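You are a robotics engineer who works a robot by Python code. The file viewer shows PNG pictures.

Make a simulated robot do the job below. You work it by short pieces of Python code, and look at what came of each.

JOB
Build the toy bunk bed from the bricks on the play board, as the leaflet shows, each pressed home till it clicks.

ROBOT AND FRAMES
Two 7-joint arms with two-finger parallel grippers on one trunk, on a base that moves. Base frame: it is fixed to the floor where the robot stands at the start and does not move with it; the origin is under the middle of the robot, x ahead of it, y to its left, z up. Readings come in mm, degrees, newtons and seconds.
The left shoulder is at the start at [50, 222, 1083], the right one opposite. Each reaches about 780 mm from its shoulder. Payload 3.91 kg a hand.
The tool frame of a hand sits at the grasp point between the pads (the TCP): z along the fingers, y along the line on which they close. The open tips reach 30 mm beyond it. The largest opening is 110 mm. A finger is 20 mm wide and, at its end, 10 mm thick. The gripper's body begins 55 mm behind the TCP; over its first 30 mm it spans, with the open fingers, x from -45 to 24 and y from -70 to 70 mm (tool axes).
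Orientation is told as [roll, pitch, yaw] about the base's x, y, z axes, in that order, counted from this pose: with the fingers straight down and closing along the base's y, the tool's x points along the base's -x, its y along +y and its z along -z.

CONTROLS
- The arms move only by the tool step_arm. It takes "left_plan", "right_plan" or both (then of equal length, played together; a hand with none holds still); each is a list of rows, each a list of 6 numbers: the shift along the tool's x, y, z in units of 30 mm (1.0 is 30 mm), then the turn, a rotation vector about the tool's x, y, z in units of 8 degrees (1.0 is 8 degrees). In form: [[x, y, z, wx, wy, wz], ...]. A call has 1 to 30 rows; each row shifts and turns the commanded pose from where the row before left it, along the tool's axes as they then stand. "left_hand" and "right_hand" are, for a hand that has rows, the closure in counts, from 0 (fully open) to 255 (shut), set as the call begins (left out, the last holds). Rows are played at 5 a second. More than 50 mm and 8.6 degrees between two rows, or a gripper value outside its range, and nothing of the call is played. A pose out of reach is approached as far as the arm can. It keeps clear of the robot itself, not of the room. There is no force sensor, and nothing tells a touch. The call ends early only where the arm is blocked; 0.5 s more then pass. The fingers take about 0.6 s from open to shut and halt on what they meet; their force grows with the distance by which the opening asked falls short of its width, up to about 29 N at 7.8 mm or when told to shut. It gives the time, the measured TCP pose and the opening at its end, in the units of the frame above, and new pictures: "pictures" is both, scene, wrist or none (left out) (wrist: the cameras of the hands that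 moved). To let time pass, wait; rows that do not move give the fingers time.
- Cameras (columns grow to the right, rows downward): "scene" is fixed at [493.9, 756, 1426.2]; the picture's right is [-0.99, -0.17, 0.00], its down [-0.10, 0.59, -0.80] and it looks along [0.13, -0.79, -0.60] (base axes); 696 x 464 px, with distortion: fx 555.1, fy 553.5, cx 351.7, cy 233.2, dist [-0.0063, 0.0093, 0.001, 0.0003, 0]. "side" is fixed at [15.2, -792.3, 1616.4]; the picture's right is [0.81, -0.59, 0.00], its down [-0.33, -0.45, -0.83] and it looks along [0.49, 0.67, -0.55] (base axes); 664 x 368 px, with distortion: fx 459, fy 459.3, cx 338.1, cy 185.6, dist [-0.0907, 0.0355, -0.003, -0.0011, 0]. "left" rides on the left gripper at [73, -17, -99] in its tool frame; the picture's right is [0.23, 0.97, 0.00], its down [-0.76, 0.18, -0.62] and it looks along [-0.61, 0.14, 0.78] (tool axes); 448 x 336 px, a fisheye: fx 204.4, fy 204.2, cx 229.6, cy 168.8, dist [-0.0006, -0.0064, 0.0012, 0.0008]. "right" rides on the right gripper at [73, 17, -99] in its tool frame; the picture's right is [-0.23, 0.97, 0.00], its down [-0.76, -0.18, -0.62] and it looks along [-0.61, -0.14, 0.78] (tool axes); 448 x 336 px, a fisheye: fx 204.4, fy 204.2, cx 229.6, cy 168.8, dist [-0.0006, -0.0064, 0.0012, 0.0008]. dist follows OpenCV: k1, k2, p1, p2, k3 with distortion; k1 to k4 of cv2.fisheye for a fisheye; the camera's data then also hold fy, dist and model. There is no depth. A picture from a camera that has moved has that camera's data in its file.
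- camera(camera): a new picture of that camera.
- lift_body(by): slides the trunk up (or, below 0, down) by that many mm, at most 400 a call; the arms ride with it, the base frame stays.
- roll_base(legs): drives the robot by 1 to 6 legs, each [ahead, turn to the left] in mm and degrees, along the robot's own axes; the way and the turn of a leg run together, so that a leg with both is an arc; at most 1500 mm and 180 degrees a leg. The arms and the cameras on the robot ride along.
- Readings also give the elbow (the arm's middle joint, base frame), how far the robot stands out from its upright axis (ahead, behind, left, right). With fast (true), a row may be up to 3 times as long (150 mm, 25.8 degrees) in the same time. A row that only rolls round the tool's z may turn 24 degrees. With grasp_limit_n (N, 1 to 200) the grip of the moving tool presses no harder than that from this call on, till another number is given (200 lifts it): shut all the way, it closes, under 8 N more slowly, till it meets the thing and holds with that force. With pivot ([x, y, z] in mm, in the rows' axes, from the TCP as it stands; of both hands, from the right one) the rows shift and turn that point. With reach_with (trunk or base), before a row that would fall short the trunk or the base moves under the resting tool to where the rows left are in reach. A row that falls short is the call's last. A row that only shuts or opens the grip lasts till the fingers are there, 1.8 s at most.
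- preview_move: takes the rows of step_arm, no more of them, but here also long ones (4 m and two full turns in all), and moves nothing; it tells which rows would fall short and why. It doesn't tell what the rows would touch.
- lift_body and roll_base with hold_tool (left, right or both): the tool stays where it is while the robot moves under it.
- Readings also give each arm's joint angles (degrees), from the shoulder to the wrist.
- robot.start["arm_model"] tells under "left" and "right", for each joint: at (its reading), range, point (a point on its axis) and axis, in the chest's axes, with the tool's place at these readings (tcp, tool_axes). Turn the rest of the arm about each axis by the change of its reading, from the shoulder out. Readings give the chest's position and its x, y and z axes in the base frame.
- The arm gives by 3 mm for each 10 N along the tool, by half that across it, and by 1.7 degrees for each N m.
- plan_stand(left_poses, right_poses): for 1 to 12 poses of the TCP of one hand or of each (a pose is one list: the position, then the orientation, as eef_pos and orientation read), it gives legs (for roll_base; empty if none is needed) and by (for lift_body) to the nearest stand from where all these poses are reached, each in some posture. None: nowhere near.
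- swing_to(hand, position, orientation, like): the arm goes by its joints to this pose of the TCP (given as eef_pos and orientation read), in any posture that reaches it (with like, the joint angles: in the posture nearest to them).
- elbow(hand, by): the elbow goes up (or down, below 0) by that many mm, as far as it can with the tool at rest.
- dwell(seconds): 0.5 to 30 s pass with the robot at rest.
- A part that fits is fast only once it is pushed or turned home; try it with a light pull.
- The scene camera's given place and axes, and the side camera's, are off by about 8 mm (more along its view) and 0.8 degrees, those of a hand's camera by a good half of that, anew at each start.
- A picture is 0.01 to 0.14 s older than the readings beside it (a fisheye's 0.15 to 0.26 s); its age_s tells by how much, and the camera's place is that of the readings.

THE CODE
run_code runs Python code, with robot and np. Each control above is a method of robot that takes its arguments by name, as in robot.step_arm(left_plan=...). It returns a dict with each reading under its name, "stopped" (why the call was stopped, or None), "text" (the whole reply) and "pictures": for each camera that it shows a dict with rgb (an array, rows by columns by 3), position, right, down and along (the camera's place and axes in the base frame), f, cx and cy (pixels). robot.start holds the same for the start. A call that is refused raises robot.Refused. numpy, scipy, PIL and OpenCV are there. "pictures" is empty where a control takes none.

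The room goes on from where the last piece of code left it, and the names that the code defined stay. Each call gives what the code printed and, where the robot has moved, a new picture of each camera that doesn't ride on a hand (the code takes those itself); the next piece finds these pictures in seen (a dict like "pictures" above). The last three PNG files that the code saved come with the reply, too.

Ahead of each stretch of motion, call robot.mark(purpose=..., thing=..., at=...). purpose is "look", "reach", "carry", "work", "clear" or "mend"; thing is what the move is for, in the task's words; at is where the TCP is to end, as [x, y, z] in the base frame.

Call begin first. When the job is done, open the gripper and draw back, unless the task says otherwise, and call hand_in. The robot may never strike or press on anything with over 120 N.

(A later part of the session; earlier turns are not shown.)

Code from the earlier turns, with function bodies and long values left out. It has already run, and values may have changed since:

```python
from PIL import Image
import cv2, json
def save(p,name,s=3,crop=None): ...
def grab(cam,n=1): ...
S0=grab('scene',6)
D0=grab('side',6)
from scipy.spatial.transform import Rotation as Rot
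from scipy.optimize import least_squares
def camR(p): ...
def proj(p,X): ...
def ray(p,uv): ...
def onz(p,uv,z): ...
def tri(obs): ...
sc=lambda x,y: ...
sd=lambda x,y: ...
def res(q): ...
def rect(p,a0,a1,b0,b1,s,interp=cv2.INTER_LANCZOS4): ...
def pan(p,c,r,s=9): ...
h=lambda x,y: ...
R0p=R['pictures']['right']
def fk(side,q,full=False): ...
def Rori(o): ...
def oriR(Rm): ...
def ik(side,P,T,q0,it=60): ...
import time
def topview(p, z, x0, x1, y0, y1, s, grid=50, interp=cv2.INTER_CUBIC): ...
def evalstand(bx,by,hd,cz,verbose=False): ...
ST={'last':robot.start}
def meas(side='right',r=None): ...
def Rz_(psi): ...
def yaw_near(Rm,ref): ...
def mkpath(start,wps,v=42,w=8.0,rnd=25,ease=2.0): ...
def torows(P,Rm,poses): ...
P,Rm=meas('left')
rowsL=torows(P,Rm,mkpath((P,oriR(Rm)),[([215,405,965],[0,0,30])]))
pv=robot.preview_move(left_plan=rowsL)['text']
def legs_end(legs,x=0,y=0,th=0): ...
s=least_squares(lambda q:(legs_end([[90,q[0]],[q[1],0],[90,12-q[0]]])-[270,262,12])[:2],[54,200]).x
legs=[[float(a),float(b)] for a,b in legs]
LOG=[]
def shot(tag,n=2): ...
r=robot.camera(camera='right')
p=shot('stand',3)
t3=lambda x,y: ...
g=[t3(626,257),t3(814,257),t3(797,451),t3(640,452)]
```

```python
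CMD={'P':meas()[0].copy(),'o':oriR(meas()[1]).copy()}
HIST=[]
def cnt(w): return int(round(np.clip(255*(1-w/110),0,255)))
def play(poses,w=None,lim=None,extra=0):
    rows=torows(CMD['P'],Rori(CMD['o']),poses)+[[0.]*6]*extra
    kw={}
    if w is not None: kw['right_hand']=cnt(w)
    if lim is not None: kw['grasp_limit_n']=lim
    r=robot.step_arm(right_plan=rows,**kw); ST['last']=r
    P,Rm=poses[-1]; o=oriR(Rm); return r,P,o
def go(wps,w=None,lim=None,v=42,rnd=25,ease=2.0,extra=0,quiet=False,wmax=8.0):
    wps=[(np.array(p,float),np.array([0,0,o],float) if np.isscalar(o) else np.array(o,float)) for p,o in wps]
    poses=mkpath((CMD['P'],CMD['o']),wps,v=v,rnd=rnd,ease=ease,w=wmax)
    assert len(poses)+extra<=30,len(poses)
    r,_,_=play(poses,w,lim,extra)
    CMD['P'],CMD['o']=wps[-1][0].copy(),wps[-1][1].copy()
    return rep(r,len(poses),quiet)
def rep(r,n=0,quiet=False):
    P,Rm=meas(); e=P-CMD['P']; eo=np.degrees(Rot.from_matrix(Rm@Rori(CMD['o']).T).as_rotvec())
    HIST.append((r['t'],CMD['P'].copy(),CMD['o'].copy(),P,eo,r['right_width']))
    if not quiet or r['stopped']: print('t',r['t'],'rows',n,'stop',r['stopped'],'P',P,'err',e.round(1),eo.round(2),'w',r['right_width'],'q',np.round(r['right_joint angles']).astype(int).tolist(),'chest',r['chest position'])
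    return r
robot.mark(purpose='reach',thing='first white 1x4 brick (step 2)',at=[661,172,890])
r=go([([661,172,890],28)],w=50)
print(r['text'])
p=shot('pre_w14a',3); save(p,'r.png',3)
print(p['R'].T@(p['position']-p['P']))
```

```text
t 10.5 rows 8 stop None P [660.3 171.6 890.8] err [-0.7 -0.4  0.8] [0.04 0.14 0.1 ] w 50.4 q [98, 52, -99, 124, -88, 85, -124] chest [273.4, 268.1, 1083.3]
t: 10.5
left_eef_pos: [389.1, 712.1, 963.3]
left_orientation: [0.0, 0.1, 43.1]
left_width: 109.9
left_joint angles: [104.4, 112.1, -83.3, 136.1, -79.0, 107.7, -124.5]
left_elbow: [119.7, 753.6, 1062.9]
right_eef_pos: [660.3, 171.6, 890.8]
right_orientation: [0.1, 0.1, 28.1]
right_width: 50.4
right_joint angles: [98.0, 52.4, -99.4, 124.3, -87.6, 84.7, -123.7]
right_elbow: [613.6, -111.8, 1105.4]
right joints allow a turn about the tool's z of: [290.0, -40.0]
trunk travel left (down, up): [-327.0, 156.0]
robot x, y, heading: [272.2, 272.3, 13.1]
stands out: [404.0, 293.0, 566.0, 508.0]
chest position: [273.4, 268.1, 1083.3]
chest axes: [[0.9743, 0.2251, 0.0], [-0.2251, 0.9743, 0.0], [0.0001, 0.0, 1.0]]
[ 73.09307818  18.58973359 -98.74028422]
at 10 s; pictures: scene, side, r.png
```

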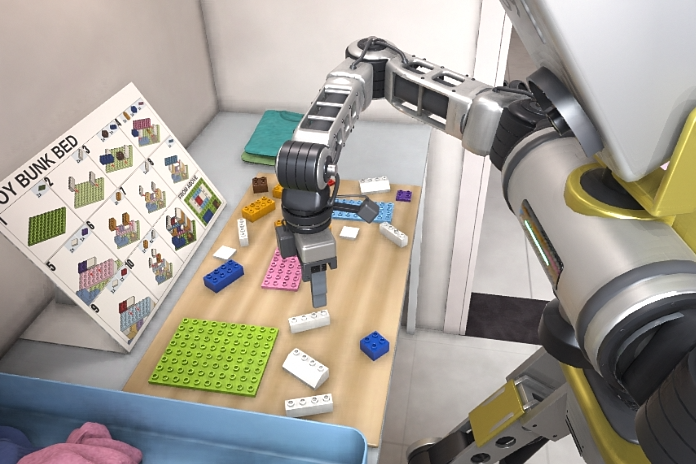

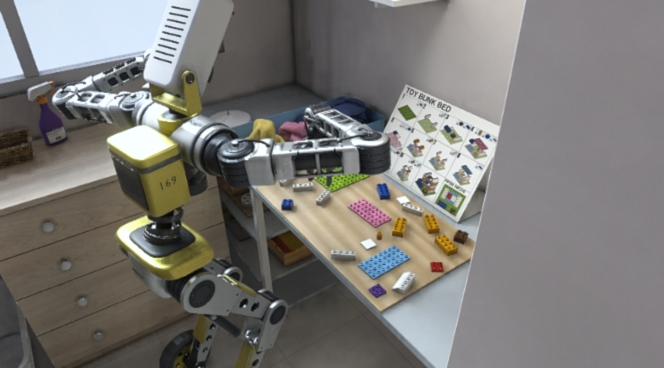

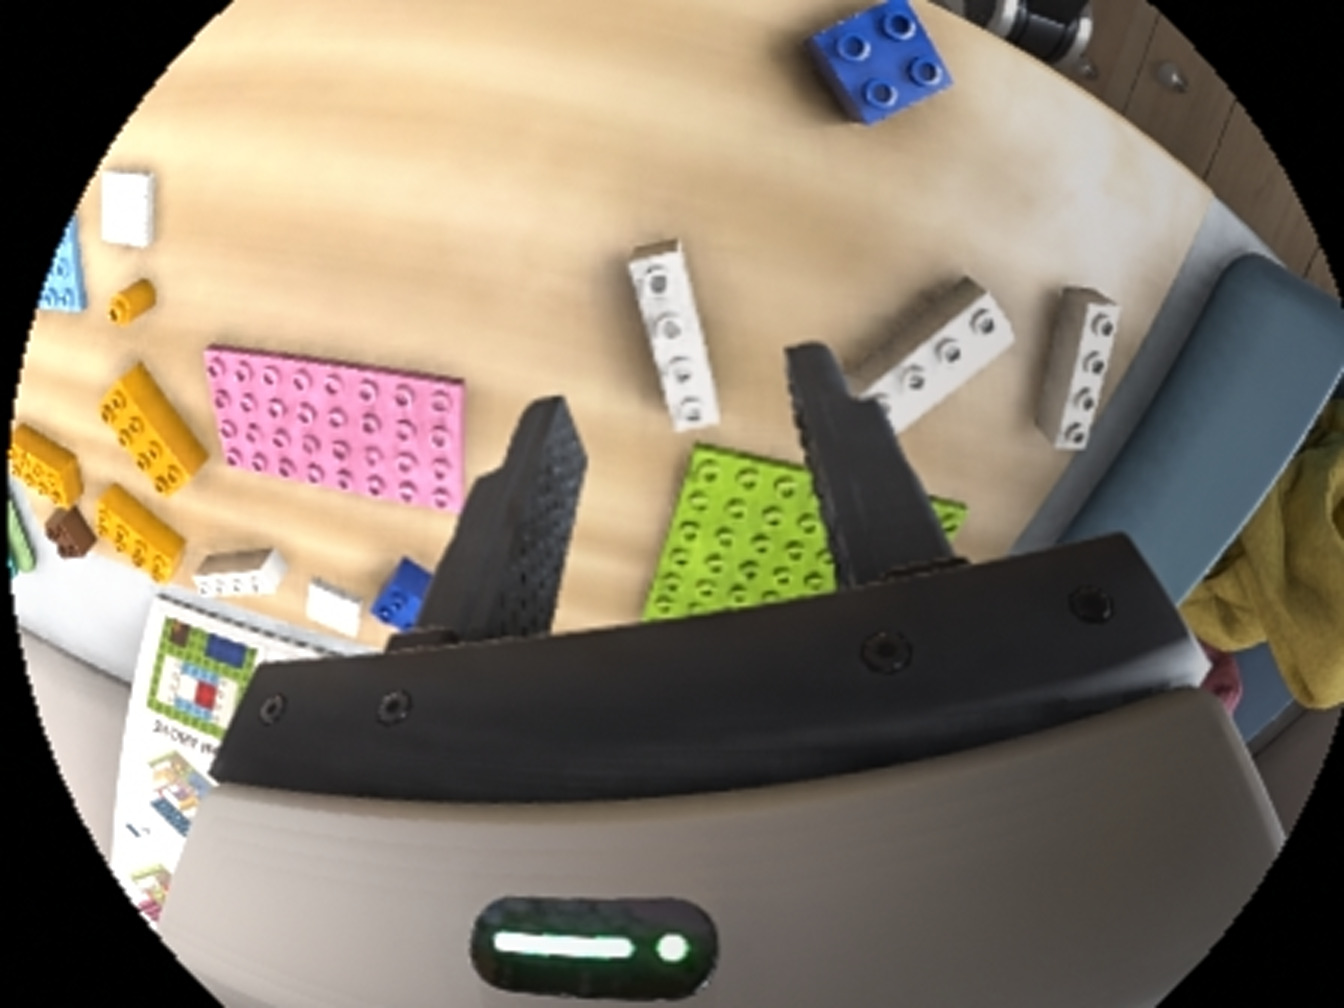

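```python
save(p,'a.png',8,(160,70,330,220)); save(p,'b.png',12,(255,0,330,50)); save(LOG[0],'c.png',6,(110,95,400,230))
```

```text
at 10 s; pictures: a.png, b.png, c.png
```

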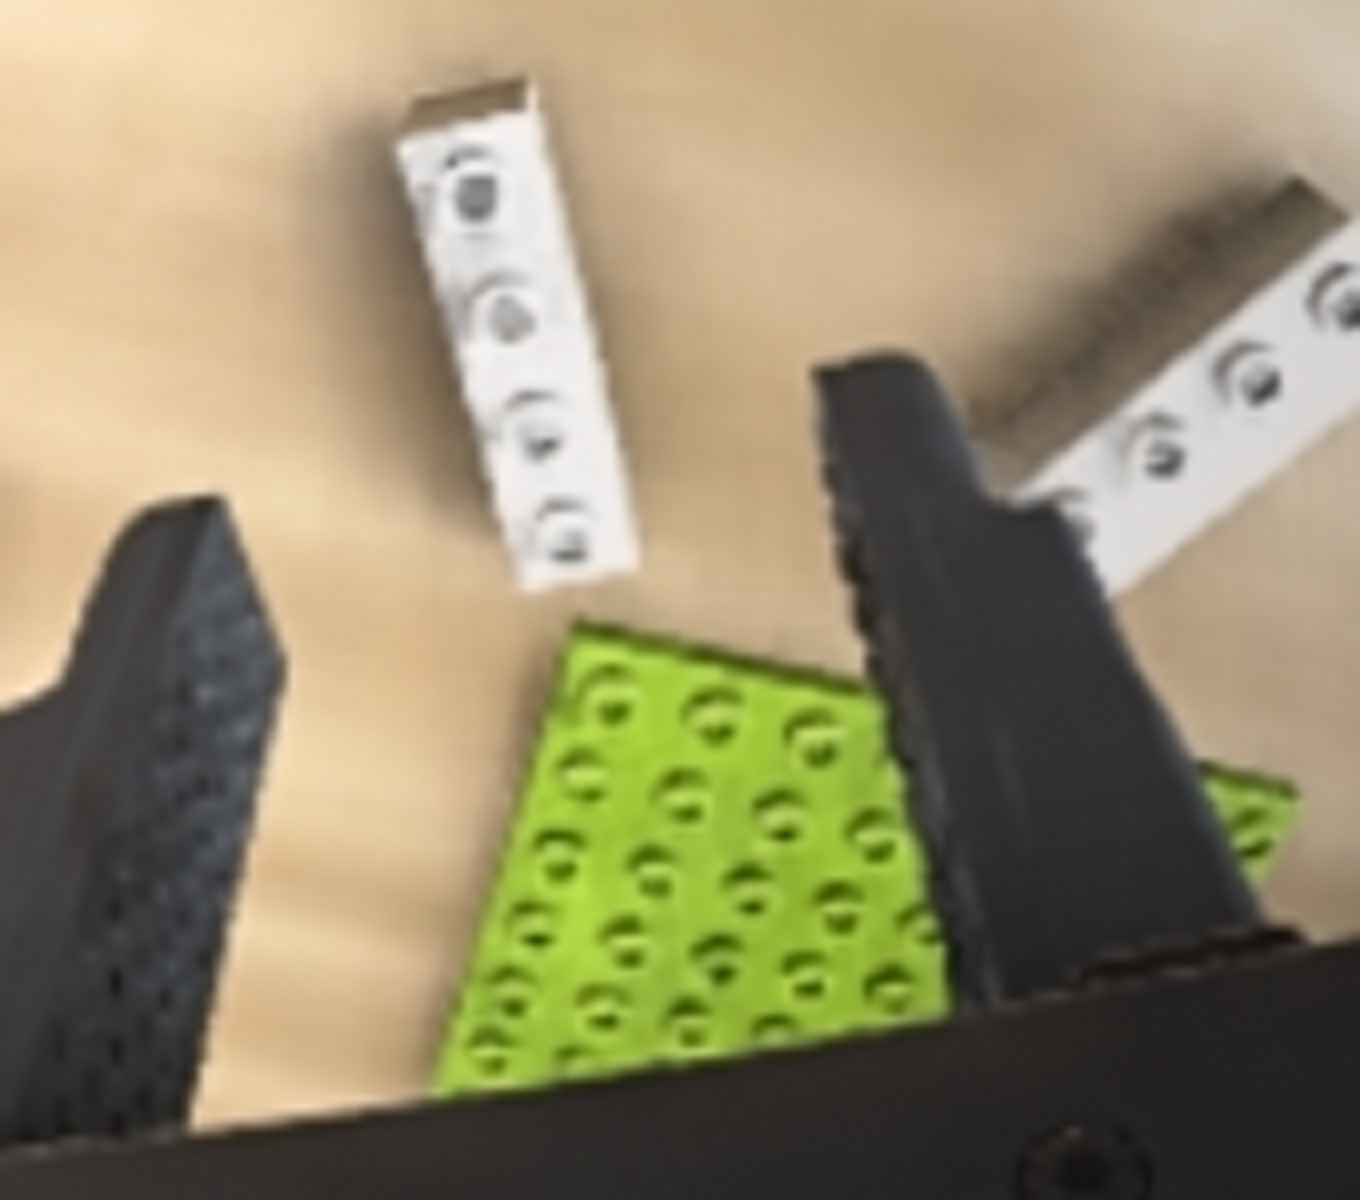

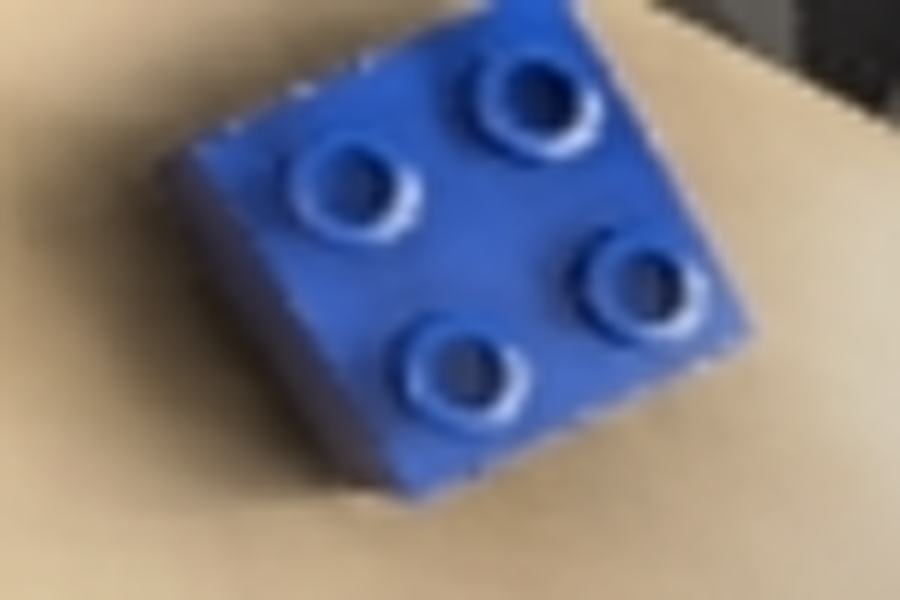

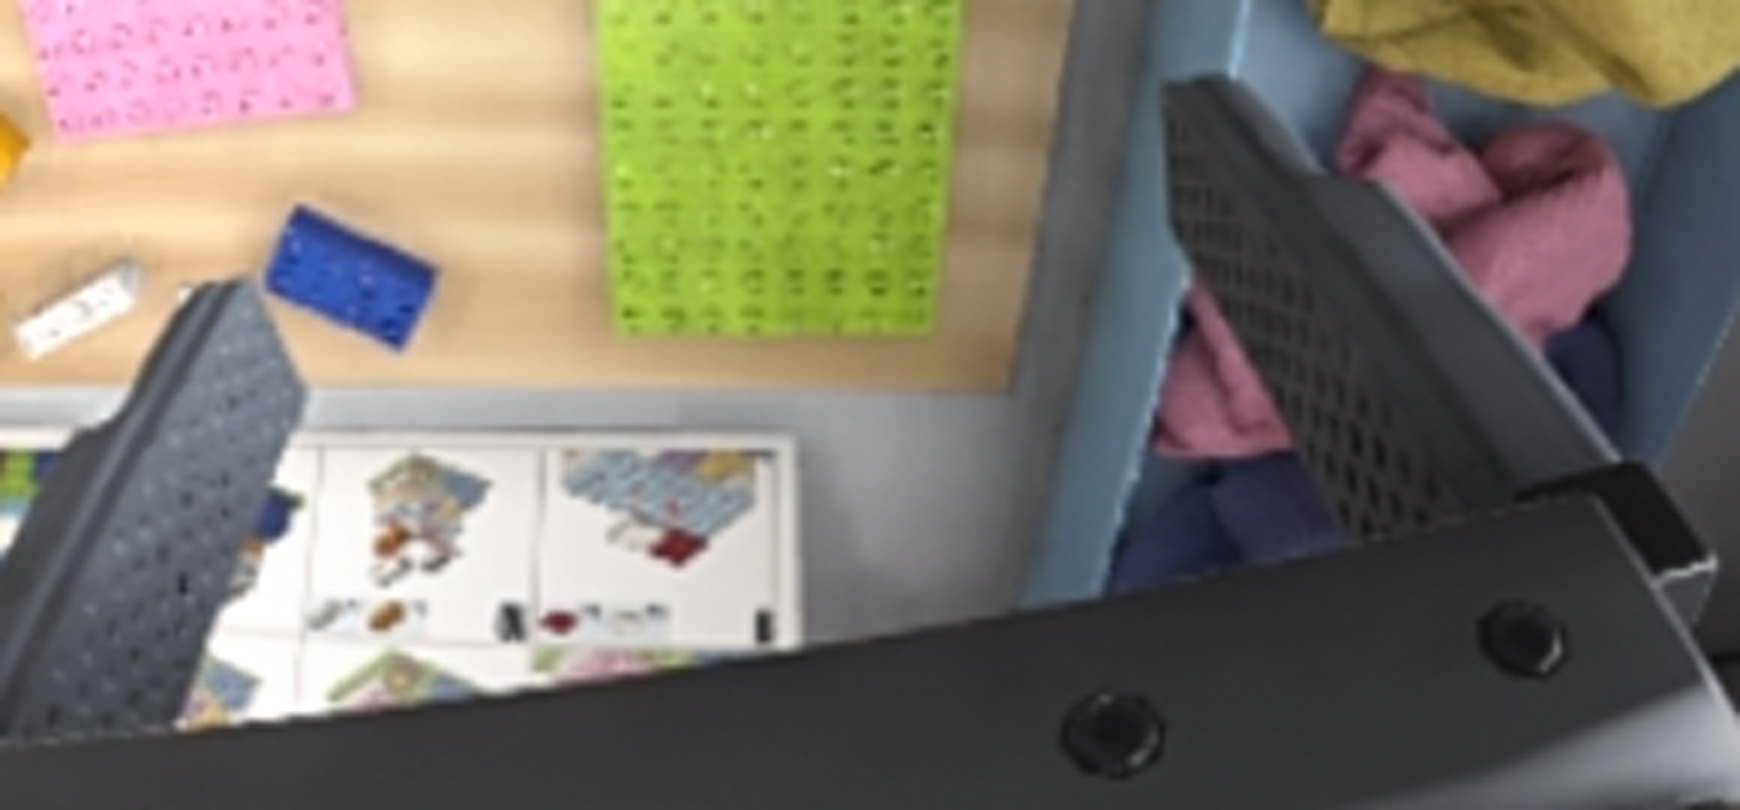

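```python
from scipy.ndimage import map_coordinates, gaussian_filter
G=dict(pitch=16.0,H=19.2,Hp=6.4,Hg=6.4,lip=3.4,gap=0.1,sh=4.0,sr=4.7,hr=2.8,zb=791.5)
SPEC={'green':(10,8,'Hg','box'),'pink':(8,4,'Hp','box'),'lblue':(8,4,'Hp','box'),'blue24':(4,2,'H','box'),'blue22':(2,2,'H','box'),'brown':(2,2,'H','box'),
 'red':(2,2,'Hp','box'),'purple':(2,2,'Hp','box'),'tileA':(2,2,'Hp','tile'),'tileB':(2,2,'Hp','tile'),'lamp':(1,1,'H','round'),'slopeA':(4,2,'H','slope'),'slopeB':(4,2,'H','slope')}
for k in 'abcd': SPEC['w14'+k]=(4,1,'H','box')
for k in '123': SPEC['or'+k]=(4,2,'H','box')
def geom(k,g=None):
    g=g or G; nx,ny,hk,kind=SPEC[k]; a=nx*g['pitch']/2-g['gap']; b=ny*g['pitch']/2-g['gap']; H=g[hk]
    if kind=='round':
        n=16; an=np.arange(n)*2*np.pi/n
        V=[(a*np.cos(t),a*np.sin(t),z) for z in (0,H) for t in an]
        F=[list(range(n))[::-1],list(range(n,2*n))]+[[i,(i+1)%n,n+(i+1)%n,n+i] for i in range(n)]
    else:
        pr=[(-b,0),(b,0),(b,H),(-b,H)] if kind!='slope' else [(-b,0),(b,0),(b,g['lip']),(0,H),(-b,H)]
        n=len(pr); V=[(x,y,z) for x in (-a,a) for y,z in pr]
        F=[list(range(n))[::-1],list(range(n,2*n))]+[[i,(i+1)%n,n+(i+1)%n,n+i] for i in range(n)]
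    S=[((i-(nx-1)/2)*g['pitch'],(j-(ny-1)/2)*g['pitch'],H) for i in range(nx) for j in range(ny) if kind!='tile' and not(kind=='slope' and j==1)]
    return np.array(V,float),F,np.array(S,float).reshape(-1,3)
def planes(V,F):
    c=V.mean(0); N=[];D=[]
    for f in F:
        n=np.cross(V[f[1]]-V[f[0]],V[f[2]]-V[f[1]]); n/=np.linalg.norm(n)
        if n@(V[f[0]]-c)<0: n=-n
        N.append(n); D.append(n@V[f[0]])
    return np.array(N),np.array(D)
def hitconv(o,d,N,D):
    den=d@N.T; num=D-N@o
    with np.errstate(divide='ignore',invalid='ignore'): t=num/den
    t0=np.where(den<0,t,-1e9).max(1); t1=np.where(den>0,t,1e9).min(1)
    return np.where((t0<t1)&(t0>0),t0,np.inf)
def hitstuds(o,d,S,r,hh):
    if len(S)==0: return np.full(len(d),np.inf)
    a=(d[:,:2]**2).sum(1)[:,None]; oc=o[:2]-S[:,:2]; b=d[:,:2]@oc.T; c=(oc**2).sum(1)-r*r
    q=b*b-a*c; ok=q>0; s=np.sqrt(np.maximum(q,0)); ta=(-b-s)/a; tb=(-b+s)/a
    z0=(S[0,2]-o[2])/d[:,2]; z1=(S[0,2]+hh-o[2])/d[:,2]
    t0=np.maximum(ta,np.minimum(z0,z1)[:,None]); t1=np.minimum(tb,np.maximum(z0,z1)[:,None])
    return np.where(ok&(t0<t1)&(t0>0),t0,np.inf).min(1)
def boxpl(lo,hi): return np.vstack([np.eye(3),-np.eye(3)]),np.r_[hi,-np.array(lo,float)]
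def RZ(a): return Rot.from_euler('z',a,degrees=True).as_matrix()
W={}
for k,(x,y,a) in {'w14a':(663,174,28),'w14b':(629,324,19.6),'slopeA':(648,265,-29),'blue22':(556,207,48),'blue24':(833,90,62),'tileA':(856,24,-15),'w14c':(839,-33,113),'or1':(752,-69,39),'or2':(833,-113,60),'or3':(799,-201,77),'brown':(857,-204,22),'red':(724,-243,52),'slopeB':(618,-241,22),'purple':(550,-216,0),'tileB':(641,-72,-3),'w14d':(557,-73,-37),'pink':(734,39,92),'lblue':(630,-148,1),'green':(786,257,0),'lamp':(683,-69,0)}.items():
    W[k]=(np.array([x,y,G['zb']]),RZ(a))
BODY=np.array([(0,336),(50,300),(69,258),(86,218),(140,212),(230,200),(300,188),(378,175),(392,172),(405,222),(430,285),(448,336)],np.int32)
bodymask=np.zeros((336,448),np.uint8); cv2.fillPoly(bodymask,[BODY],1)
yy,xx=np.mgrid[:336,:448]; bodymask[np.hypot(xx-229.6,yy-168.8)>224]=1; bodymask=cv2.dilate(bodymask,np.ones((5,5),np.uint8))
def fingers(w):
    out=[]
    for s in (1,-1):
        for x,y0,y1,z0,z1 in [(10.3,0,10,-60,30),(11,2,19,-60,6)]:
            ys=sorted([s*(w/2+y0),s*(w/2+y1)]); out.append(boxpl([-x,ys[0],z0],[x,ys[1],z1]))
    return out
def depth(p,uv,world,studs=True):
    d=ray(p,uv); o=p['position']; T=np.full(len(d),np.inf); who=np.full(len(d),-1)
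    for i,(k,(t,Rm)) in enumerate(world.items()):
        V,F,S=geom(k); ol=Rm.T@(o-t); dl=d@Rm
        rad=np.linalg.norm(V,axis=1).max()+6; near=np.linalg.norm(np.cross(dl,ol),axis=1)<rad
        if not near.any(): continue
        tt=np.full(len(d),np.inf); N,D=planes(V,F); tt[near]=hitconv(ol,dl[near],N,D); m=tt<T; T[m]=tt[m]; who[m]=i
        if studs:
            tt[near]=hitstuds(ol,dl[near],S,G['sr'],G['sh']); m=tt<T; T[m]=tt[m]; who[m]=100+i
    if 'tool' in p:
        Pt,Rt=p['tool']
        for N,D in fingers(p['width']):
            tt=hitconv(Rt.T@(o-Pt),d@Rt,N,D); m=tt<T; T[m]=tt[m]; who[m]=999
    return T,who
def edgesamples(p,k,world,step=1.5):
    """visible edge samples of part k: vertex indices, fraction, kind(1 silhouette)"""
    t,Rm=world[k]; V,F,S=geom(k); N,D=planes(V,F); o=Rm.T@(p['position']-t)
    vis=(N@o-D)/np.linalg.norm(o)
    E={}
    for fi,f in enumerate(F):
        for a,b in zip(f,f[1:]+f[:1]): E.setdefault((min(a,b),max(a,b)),[]).append(fi)
    Wv=V@Rm.T+t; c=(Wv-p['position'])@np.array(p['along'])
    if p['model']!='fisheye' and c.min()<10: return None
    UV=proj(p,Wv); ia=[];ib=[];fr=[];sil=[]
    for (a,b),(f1,f2) in E.items():
        v1,v2=vis[f1],vis[f2]
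        if max(v1,v2)<=0: continue
        s=min(v1,v2)<=0
        if not s and N[f1]@N[f2]>.85: continue
        # skip creases next to very thin faces
        def thin(f):
            e=UV[b]-UV[a]; e=e/max(np.linalg.norm(e),1e-6); return np.abs((UV[F[f]]-UV[a])@np.array([-e[1],e[0]])).max()
        if not s and min(thin(f1),thin(f2))<2.5: continue
        Lp=np.linalg.norm(UV[a]-UV[b]); mg=1.5 if SPEC[k][3]!='round' else 0
        n=int((Lp-2*mg)/step)
        if n<1: continue
        for u in (mg+(np.arange(n)+.5)/n*(Lp-2*mg))/Lp: ia.append(a);ib.append(b);fr.append(u);sil.append(s)
    if not ia: return None
    ia,ib,fr,sil=map(np.array,(ia,ib,fr,sil))
    X=Wv[ia]+(Wv[ib]-Wv[ia])*fr[:,None]; tg=Wv[ib]-Wv[ia]; tg/=np.linalg.norm(tg,axis=1)[:,None]
    uv=proj(p,X); tv=proj(p,X+.2*tg)-uv; tv/=np.linalg.norm(tv,axis=1)[:,None]; nv=np.c_[-tv[:,1],tv[:,0]]
    hh,ww=p['rgb'].shape[:2]; ok=(uv[:,0]>4)&(uv[:,0]<ww-5)&(uv[:,1]>4)&(uv[:,1]<hh-5)
    if p['model']=='fisheye': ok&=bodymask[np.clip(uv[:,1].round().astype(int),0,335),np.clip(uv[:,0].round().astype(int),0,447)]==0
    if 'mask' in p: ok&=p['mask'][np.clip(uv[:,1].round().astype(int),0,hh-1),np.clip(uv[:,0].round().astype(int),0,ww-1)]==0
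    if not ok.any(): return None
    dist=np.linalg.norm(X-p['position'],axis=1); me=list(world).index(k)
    for off in (-2,0,2):
        T,who=depth(p,uv+off*nv,world)
        ok&=~((who!=me)&(T<dist-(1.0 if off==0 else 4)))
        if off==0: ok&=~((who==100+me)&(T<dist+8))
        else: ok&=~((who==999)&(T<dist+25))
    if not ok.any(): return None
    return dict(ia=ia[ok],ib=ib[ok],fr=fr[ok],sil=sil[ok],uv=uv[ok],nv=nv[ok],tv=tv[ok])
def search(p,e,rad):
    if 'fl' not in p: p['fl']=p['rgb'].astype(np.float32)
    s=np.arange(-rad-1,rad+1.01,.25); pr=0
    for o in (-.8,0,.8):
        q=(e['uv'][:,None]+s[None,:,None]*e['nv'][:,None]+o*e['tv'][:,None]).astype(np.float32)
        pr=pr+cv2.remap(p['fl'],q[...,0],q[...,1],cv2.INTER_CUBIC)/3
    pr=gaussian_filter(pr,(0,2,0),mode='nearest'); gr=np.gradient(pr,.25,axis=1)
    lum=gr.mean(2,keepdims=True); g=np.sqrt((lum[...,0])**2+2*((gr-lum)**2).sum(2))
    pk=np.zeros_like(g,bool); pk[:,1:-1]=(g[:,1:-1]>=g[:,:-2])&(g[:,1:-1]>g[:,2:]); pk[:,np.abs(s)>rad]=False
    sc_=np.where(pk,np.sqrt(g)*np.exp(-.5*(s/(.8*rad))**2),0); i=sc_.argmax(1); n=np.arange(len(i)); i1=np.clip(i,1,len(s)-2)
    a,b,c=g[n,i1-1],g[n,i1],g[n,i1+1]; dd=s[i1]+.25*.5*(a-c)/np.minimum(a-2*b+c,-1e-6)
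    e['obs']=e['uv']+dd[:,None]*e['nv']; e['g']=b; e['w']=np.where(sc_[n,i]>0,np.clip((b-4)/16,0,1),0); e['d']=dd
    return e
def eres(p,k,pose,e,g=None):
    V=geom(k,g)[0]@pose[1].T+pose[0]; X=V[e['ia']]+(V[e['ib']]-V[e['ia']])*e['fr'][:,None]
    return ((proj(p,X)-e['obs'])*e['nv']).sum(1)*e['w']
def overlay(p,world,name=None,crop=None,s=4,keys=None,studs=True,pts=None):
    hh,ww=p['rgb'].shape[:2]; crop=crop or (0,0,ww,hh); crop=[int(max(0,crop[0])),int(max(0,crop[1])),int(min(ww,crop[2])),int(min(hh,crop[3]))]
    im=cv2.resize(p['rgb'][crop[1]:crop[3],crop[0]:crop[2]],None,fx=s,fy=s,interpolation=cv2.INTER_CUBIC).copy()
    def dot(uv,c,r=1):
        for u in ((np.asarray(uv)-crop[:2]+.5)*s-.5): cv2.circle(im,(int(round(u[0])),int(round(u[1]))),r,c,-1)
    for k in keys or world:
        e=edgesamples(p,k,world)
        if e is not None: dot(e['uv'],(255,0,0))
        if studs:
            t,Rm=world[k]; S=geom(k)[2]
            if len(S):
                X=(S+[0,0,G['sh']])@Rm.T+t; uv=proj(p,X); ok=np.isfinite(uv).all(1)&(np.abs(uv)<2000).all(1)
                T,_=depth(p,uv,world); dot(uv[ok&(T>np.linalg.norm(X-p['position'],axis=1)-1)],(255,0,255))
    if pts is not None: dot(proj(p,np.array(pts,float)),(0,255,255),2)
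    if name: Image.fromarray(im).save(name)
    return im
HE={'t':np.array([73.,17,-99]),'R':camR(LOG[0])@LOG[0]['R']}
HE0={k:v.copy() for k,v in HE.items()}
def setcam(p,P,Rm,he=None):
    he=he or HE; p['tool']=(np.array(P),np.array(Rm)); p['position']=P+Rm@he['t']; C=he['R']@Rm.T; p['right'],p['down'],p['along']=C; return p
for p in LOG: p['pos_rep']=p['position'].copy(); p['R_rep']=camR(p).copy(); setcam(p,p['P'],p['R'])
overlay(LOG[1],W,'a.png',s=3); overlay(LOG[0],W,'b.png',(20,0,320,170),s=5)
```

```text
at 10 s; pictures: a.png, b.png
```

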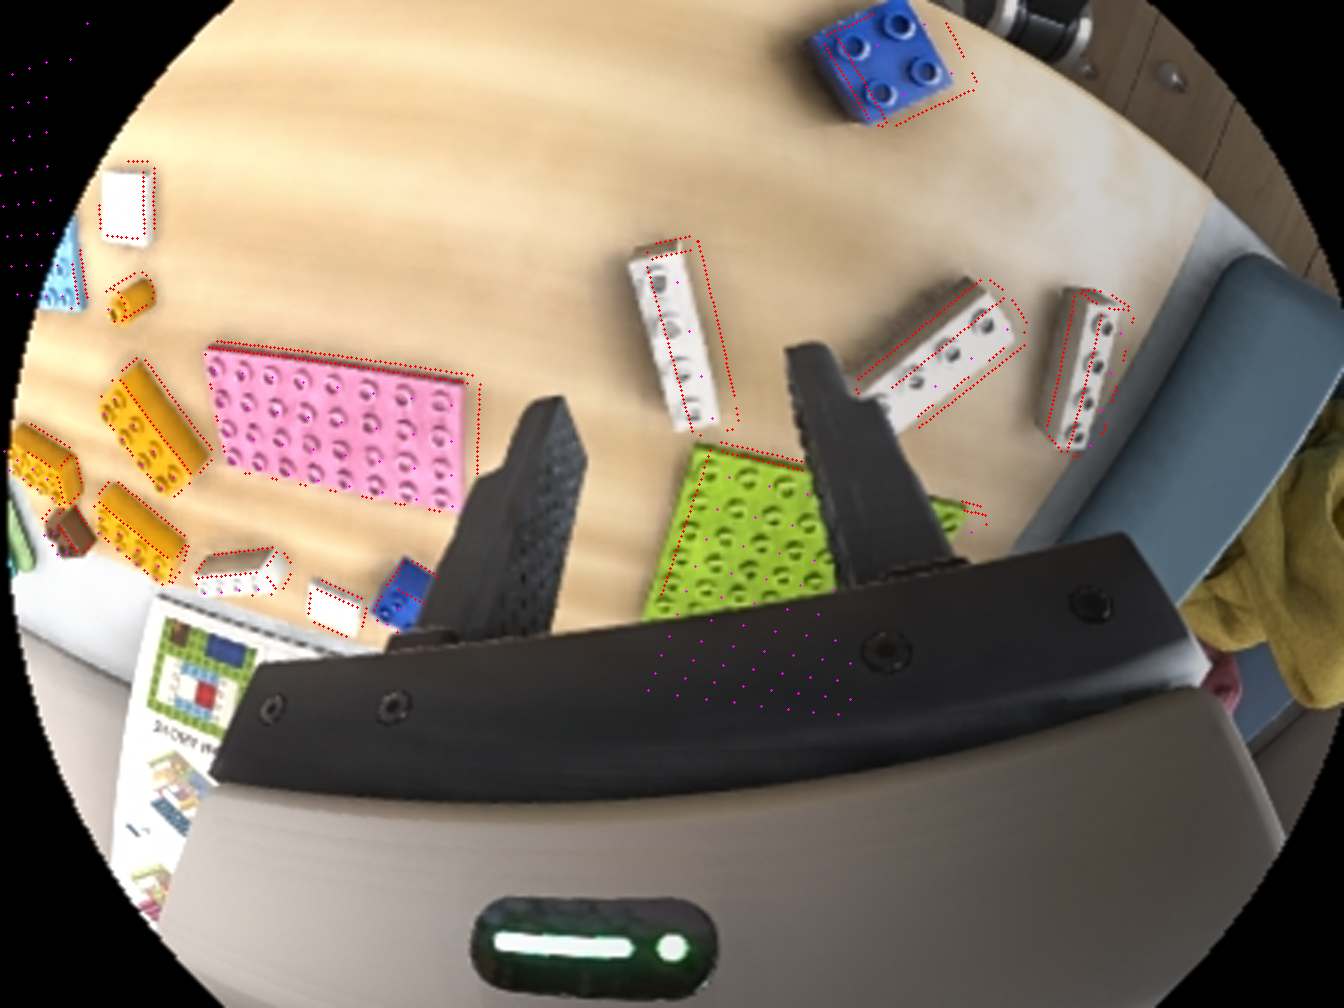

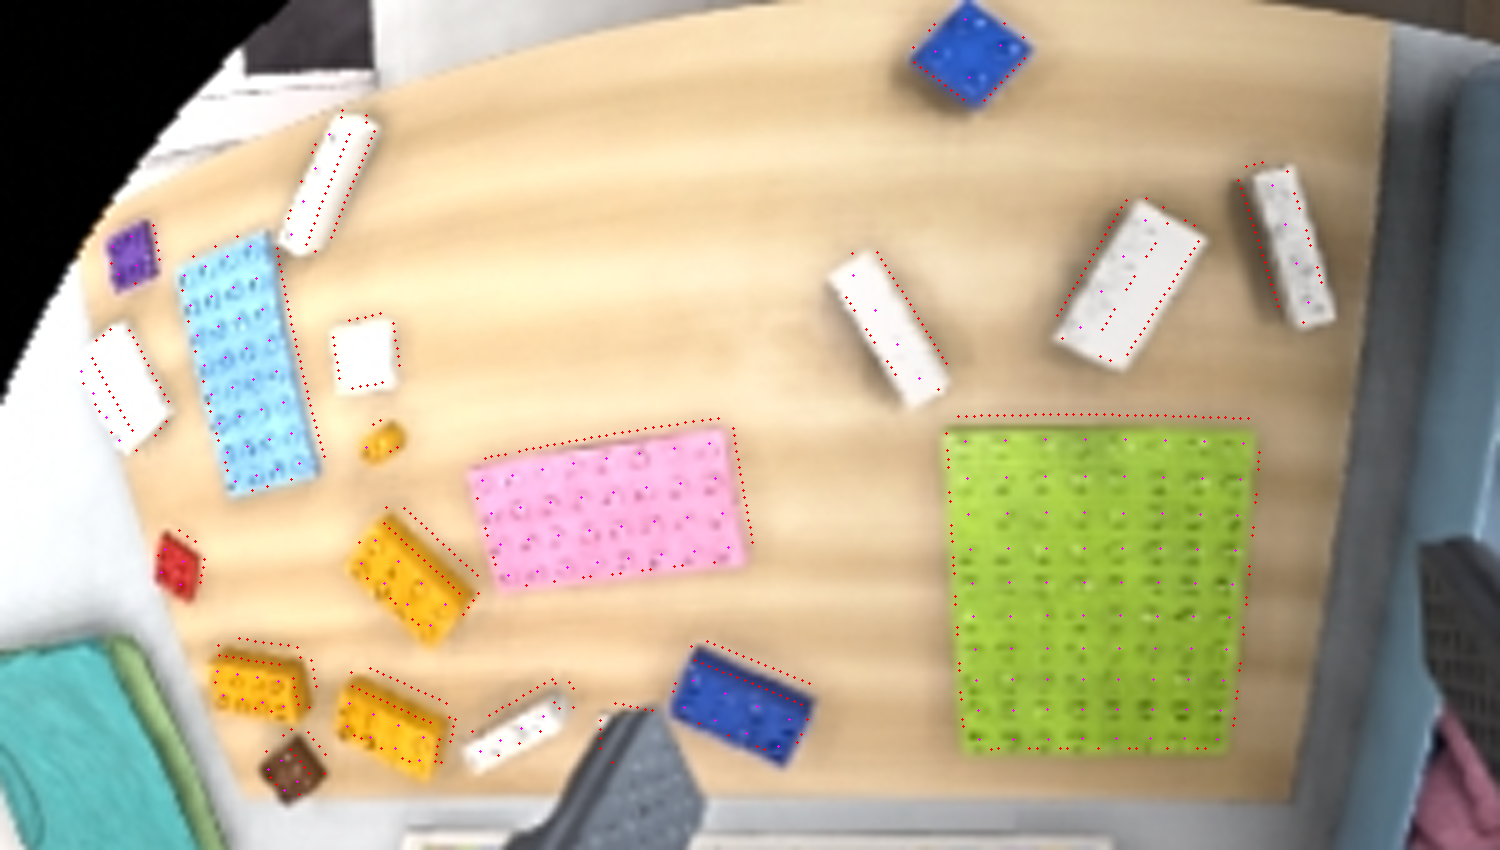

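```python
cr=lambda x,y,s,o:(o[0]+(x+.5)/s-.5,o[1]+(y+.5)/s-.5)
FP=[((10,-25.2,30),cr(218,497,8,(160,70))),((-10,-25.2,30),cr(288,662,8,(160,70))),((10,25.2,30),cr(812,368,8,(160,70))),
    ((10,-55,30),cr(248,278,6,(110,95))),((-10,-55,30),cr(308,395,6,(110,95))),((10,55,30),cr(1163,85,6,(110,95))),((-10,55,30),cr(1175,245,6,(110,95)))]
FX=np.array([a for a,b in FP],float); FU=np.array([b for a,b in FP])
def mkhe(v): return {'t':HE0['t']+v[:3],'R':HE0['R']@Rot.from_rotvec(np.radians(v[3:6])).as_matrix().T}
def toolcam(he): return setcam({k:LOG[0][k] for k in ('f','fy','cx','cy','dist','model')},np.zeros(3),np.eye(3),he)
s=least_squares(lambda v:np.r_[((proj(toolcam(mkhe(v)),FX)-FU)/.4).ravel(),v[:3]/5,v[3:]/.45],np.zeros(6)); print(s.x.round(2),s.fun.round(1))
hev=s.x.copy(); HE=mkhe(hev)
for p in LOG: setcam(p,p['P'],p['R'])
D0['mask']=np.zeros(D0['rgb'].shape[:2],np.uint8); D0['mask'][:,:335]=1; D0['mask'][200:,:358]=1
def movecam(p0,v):
    q={k:p0[k] for k in ('f','fy','cx','cy','dist','model')}; C=camR(p0)@Rot.from_rotvec(np.radians(v[3:6])).as_matrix().T
    q['right'],q['down'],q['along']=C; q['position']=p0['position']+v[:3]; return q
S0n={k:S0[k] for k in S0 if k!='rgb'}; D0n={k:D0[k] for k in D0 if k!='rgb'}
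def yawof(Rm): return np.degrees(np.arctan2(Rm[1,0],Rm[0,0]))
from scipy.sparse import lil_matrix
def gn(blocks,x,it=3):
    """blocks: list of (fun(x)->res, idx, robust scale or None)"""
    for _ in range(it):
        A=np.zeros((len(x),len(x))); b=np.zeros(len(x))
        for f,idx,c in blocks:
            r=f(x); J=np.zeros((len(r),len(idx)))
            for j,i in enumerate(idx):
                x[i]+=1e-3; J[:,j]=(f(x)-r)/1e-3; x[i]-=1e-3
            w=np.ones(len(r)) if c is None else 1/(1+(r/c)**2)
            A[np.ix_(idx,idx)]+=J.T@(J*w[:,None]); b[idx]+=J.T@(w*r)
        x=x-np.linalg.solve(A+1e-6*np.eye(len(x)),b)
    return x,A
keys=list(W); gk=['pitch','H','Hp','Hg','lip','gap','zb']
x=np.r_[hev,np.zeros(12),np.zeros(12),[G[k] for k in gk],np.concatenate([[W[k][0][0],W[k][0][1],yawof(W[k][1])] for k in keys])]
x0=x.copy(); gi=list(range(30,37))
def gof(x): g=dict(G); g.update(zip(gk,x[30:37])); return g
def poseof(x,i): v=x[37+3*i:40+3*i]; return np.array([v[0],v[1],x[36]]),RZ(v[2])
def camof(x,j):
    if j==0: return movecam(S0n,x[6:12])
    if j==1: return movecam(D0n,x[12:18])
    p=LOG[j-2]; v=x[18+6*(j-2):24+6*(j-2)]
    return setcam({k:p[k] for k in ('f','fy','cx','cy','dist','model')},p['P']+v[:3],Rot.from_rotvec(np.radians(v[3:])).as_matrix()@p['R'],mkhe(x[:6]))
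cidx=[list(range(6,12)),list(range(12,18)),list(range(6))+list(range(18,24)),list(range(6))+list(range(24,30))]
pics=[S0,D0,LOG[0],LOG[1]]
sg=np.r_[[5]*3,[.45]*3,([8]*3+[.8]*3)*2,([.5]*3+[.1]*3)*2,.3,.7,1,2,1,.1,6,[8,8,8]*len(keys)]
t0=time.time()
for rad in (5,4,3,2.5,2,1.5):
    G.update(gof(x)); W={k:poseof(x,i) for i,k in enumerate(keys)}
    bl=[(lambda x:(x-x0)/sg,list(range(len(x))),None),(lambda x:((proj(toolcam(mkhe(x[:6])),FX)-FU)/.5).ravel(),list(range(6)),None)]
    for j,p in enumerate(pics):
        p.update(camof(x,j))
        for i,k in enumerate(keys):
            e=edgesamples(p,k,W)
            if e is None: continue
            search(p,e,rad)
            bl.append(((lambda x,j=j,i=i,k=k,e=e:eres(camof(x,j),k,poseof(x,i),e,gof(x))/.8),cidx[j]+(gi if rad<3 else [36])+[37+3*i,38+3*i,39+3*i],rad/3))
    x,A=gn(bl,x,2); rr=np.concatenate([f(x) for f,_,_ in bl[2:]])*.8
    print(rad,len(rr),np.median(np.abs(rr)).round(3),x[:6].round(2),x[30:37].round(2),round(time.time()-t0))
print(x[6:30].round(2)); print(np.sqrt(np.diag(np.linalg.inv(A)))[:37].round(2))
G.update(gof(x)); W={k:poseof(x,i) for i,k in enumerate(keys)}
for j,p in enumerate(pics): p.update(camof(x,j))
overlay(LOG[1],W,'a.png',(0,0,448,230),s=4); overlay(S0,W,'b.png',(140,165,430,430),s=5)
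```

```text
[-5.51  1.95  6.38  0.66 -0.39 -0.38] [ 1.4 -2.3  1.7  3.9 -1.8  0.8 -1.3 -2.5  0.1  1.7  1.2  0.6 -1.3 -2.2
 -1.1  0.4  1.3  1.5 -0.9 -0.8]
5 3291 0.521 [-4.86  1.77  6.6   0.51 -0.68 -0.21] [1.6000e+01 1.9200e+01 6.4000e+00 6.4000e+00 3.4000e+00 1.0000e-01
 7.8805e+02] 3
4 3232 0.362 [-5.46  2.42  6.32  0.67 -0.42 -0.02] [1.6000e+01 1.9200e+01 6.4000e+00 6.4000e+00 3.4000e+00 1.0000e-01
 7.8615e+02] 5
3 3189 0.279 [-5.49  3.04  6.42  0.83 -0.44  0.18] [1.6000e+01 1.9200e+01 6.4000e+00 6.4000e+00 3.4000e+00 1.0000e-01
 7.8608e+02] 7
2.5 3185 0.22 [-5.77  3.02  6.3   0.83 -0.32  0.18] [1.5800e+01 1.8310e+01 5.3200e+00 5.3900e+00 2.3100e+00 2.2000e-01
 7.9024e+02] 10
2 2930 0.187 [-6.01  2.97  6.14  0.8  -0.2   0.18] [1.5770e+01 1.8080e+01 5.5800e+00 5.6100e+00 2.9400e+00 2.1000e-01
 7.8995e+02] 12
1.5 2964 0.165 [-6.31  2.83  5.93  0.76 -0.05  0.15] [1.576e+01 1.786e+01 5.560e+00 5.590e+00 3.380e+00 1.500e-01 7.897e+02] 15
[-15.37   8.84   5.59   0.27  -1.49   0.19   7.09  -1.69  -6.42   0.11
   0.05   0.09  -1.45   0.73  -0.61   0.26   0.26   0.09   1.05  -0.64
   0.63  -0.14  -0.24  -0.26]
[0.37 0.35 0.43 0.09 0.13 0.15 2.01 1.74 2.08 0.09 0.09 0.15 4.06 3.82
 5.21 0.14 0.2  0.19 0.44 0.43 0.46 0.08 0.09 0.08 0.43 0.41 0.46 0.08
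 0.09 0.08 0.06 0.16 0.22 0.4  0.44 0.07 0.95]
at 10 s; pictures: a.png, b.png
```

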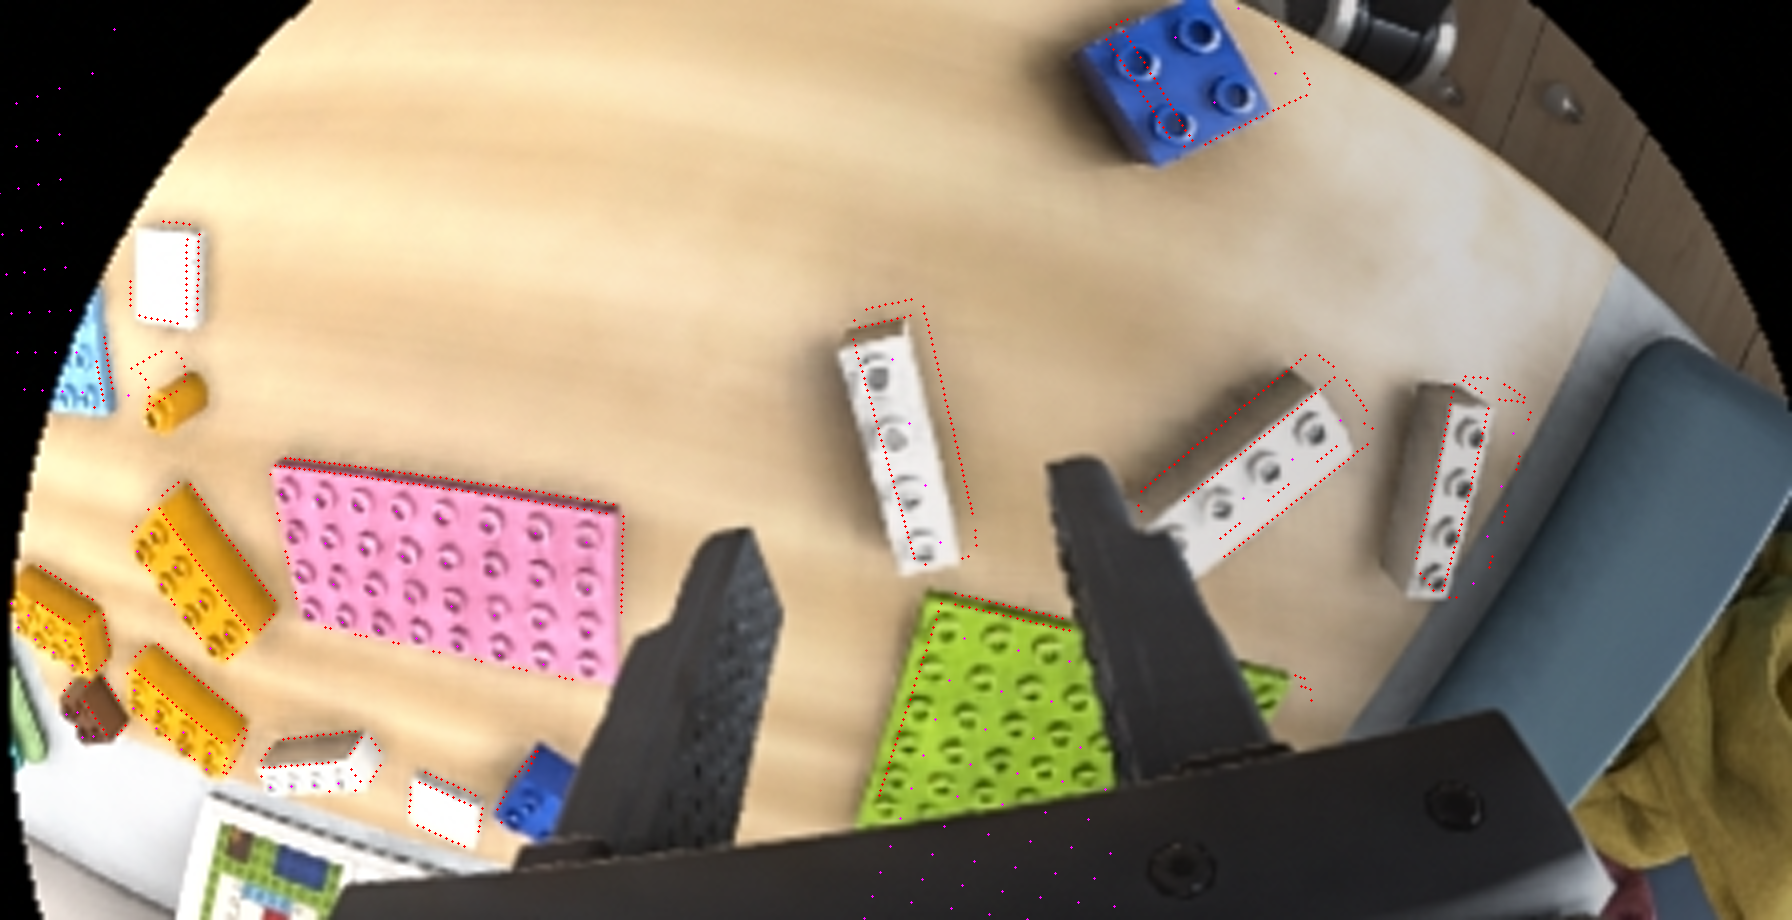

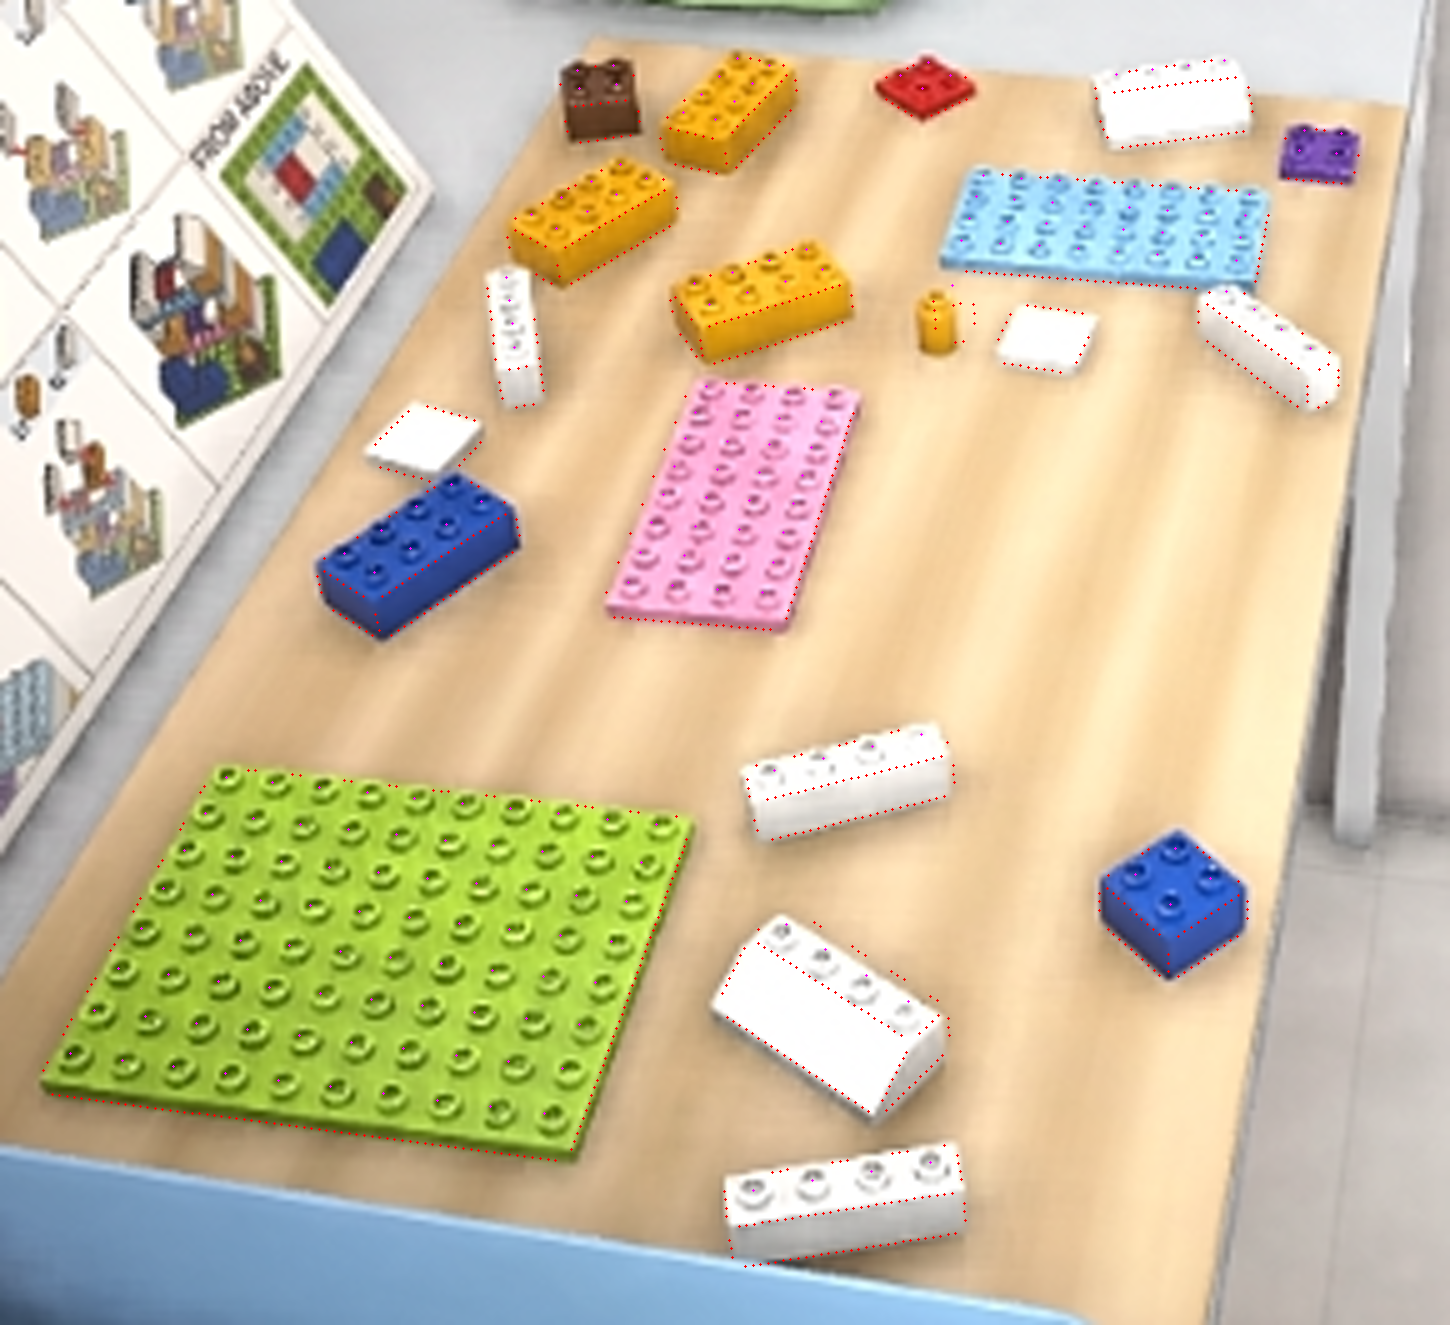

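```python
c4=lambda x,y:cr(x,y,4,(0,0))
man={'blue22':('s',[(1137,63),(1197,35),(1233,95),(1174,123)]),'w14a':('c',[(838,350),(910,333),(958,565),(900,577)]),'green':('c',[(925,600),(1290,678)]),
'w14b':('c',[(1452,402),(1490,408),(1443,598),(1410,597)]),'pink':('c',[(272,466),(622,513),(612,682),(300,622)])}
def featpts(k,kind,g=None):
    V,F,S=geom(k,g); return S+[0,0,G['sh']] if kind=='s' else V[V[:,2]>1]
MAN=[]
from scipy.optimize import linear_sum_assignment
for k,(kind,us) in man.items():
    X=featpts(k,kind)@W[k][1].T+W[k][0]; U=proj(LOG[1],X); us=np.array([c4(*u) for u in us])
    a,b=linear_sum_assignment(((us[:,None]-U[None])**2).sum(2)); MAN.append((k,kind,b,us[a]))
def manres(cam,x):
    return np.concatenate([(proj(cam,featpts(k,kind,gof(x))[b]@poseof(x,keys.index(k))[1].T+poseof(x,keys.index(k))[0])-us).ravel() for k,kind,b,us in MAN])
x[37+3*keys.index('lamp')]+=7
sg[18:30]=([1.0]*3+[.3]*3)*2; sg[:3]=8
for it,rad in enumerate((2.5,3,3,2.5,2,2,1.5,1.5)):
    G.update(gof(x)); W={k:poseof(x,i) for i,k in enumerate(keys)}
    bl=[(lambda x:(x-x0)/sg,list(range(len(x))),None),(lambda x:((proj(toolcam(mkhe(x[:6])),FX)-FU)/3).ravel(),list(range(6)),None)]
    if it<4: bl.append((lambda x:manres(camof(x,3),x)/.3,list(range(len(x))),None))
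    for j,p in enumerate(pics):
        if it==0 and j==3: continue
        p.update(camof(x,j))
        for i,k in enumerate(keys):
            e=edgesamples(p,k,W)
            if e is None: continue
            search(p,e,rad)
            bl.append(((lambda x,j=j,i=i,k=k,e=e:eres(camof(x,j),k,poseof(x,i),e,gof(x))/.8),cidx[j]+gi+[37+3*i,38+3*i,39+3*i],rad/3))
    x,A=gn(bl,x,3); rr=np.concatenate([f(x) for f,_,_ in bl[3:]])*.8
    print(rad,len(rr),np.median(np.abs(rr)).round(3),x[:6].round(2).tolist(),x[30:37].round(2).tolist(),np.abs(manres(camof(x,3),x)).mean().round(2))
np.set_printoptions(suppress=True,linewidth=160)
print(x[6:30].round(2).reshape(4,6)); print((proj(toolcam(mkhe(x[:6])),FX)-FU).round(1).tolist())
G.update(gof(x)); W={k:poseof(x,i) for i,k in enumerate(keys)}
for j,p in enumerate(pics): p.update(camof(x,j))
overlay(LOG[1],W,'a.png',(0,0,448,230),s=4); overlay(LOG[0],W,'b.png',(20,0,320,170),s=5)
```

```text
2.5 1968 0.179 [-3.8, 2.34, 1.87, 0.05, -0.04, 0.11] [15.96, 17.95, 5.11, 4.23, 4.36, 0.11, 786.05] 0.39
3 2931 0.195 [-3.45, 2.61, 1.74, 0.12, -0.13, 0.17] [15.96, 18.15, 5.23, 4.69, 5.07, 0.13, 786.14] 0.41
3 2944 0.195 [-3.31, 2.5, 1.74, 0.12, -0.15, 0.14] [15.97, 18.01, 5.18, 4.56, 7.34, 0.15, 786.29] 0.41
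2.5 2976 0.162 [-3.38, 2.5, 1.72, 0.12, -0.13, 0.14] [15.96, 17.99, 5.36, 4.66, 5.98, 0.13, 786.21] 0.41
2 2876 0.127 [-3.45, 2.92, 1.9, 0.25, -0.14, 0.2] [15.86, 17.95, 5.85, 6.18, 5.82, 0.1, 786.64] 0.51
2 2998 0.119 [-3.65, 2.95, 1.84, 0.26, -0.06, 0.19] [15.9, 17.89, 5.67, 5.86, 5.58, 0.12, 786.81] 0.53
1.5 2953 0.115 [-3.73, 2.97, 1.91, 0.27, -0.05, 0.19] [15.89, 17.86, 5.8, 5.86, 5.5, 0.12, 786.81] 0.53
1.5 2955 0.114 [-3.74, 2.97, 1.94, 0.27, -0.05, 0.19] [15.89, 17.86, 5.82, 5.85, 5.48, 0.11, 786.78] 0.53
[[-1.97 15.52  5.64  0.09 -0.91 -0.42]
 [ 1.19 -4.17 -5.4   0.23  0.2  -0.21]
 [-0.8  -1.52 -2.57  0.16  0.12  0.11]
 [-0.86  2.06  2.7   0.01  0.13 -0.42]]
[[1.2, 0.5], [1.2, 2.2], [-2.8, 1.4], [1.3, 0.5], [1.6, 1.5], [-3.0, 0.9], [-3.5, -1.0]]
at 10 s; pictures: a.png, b.png
```

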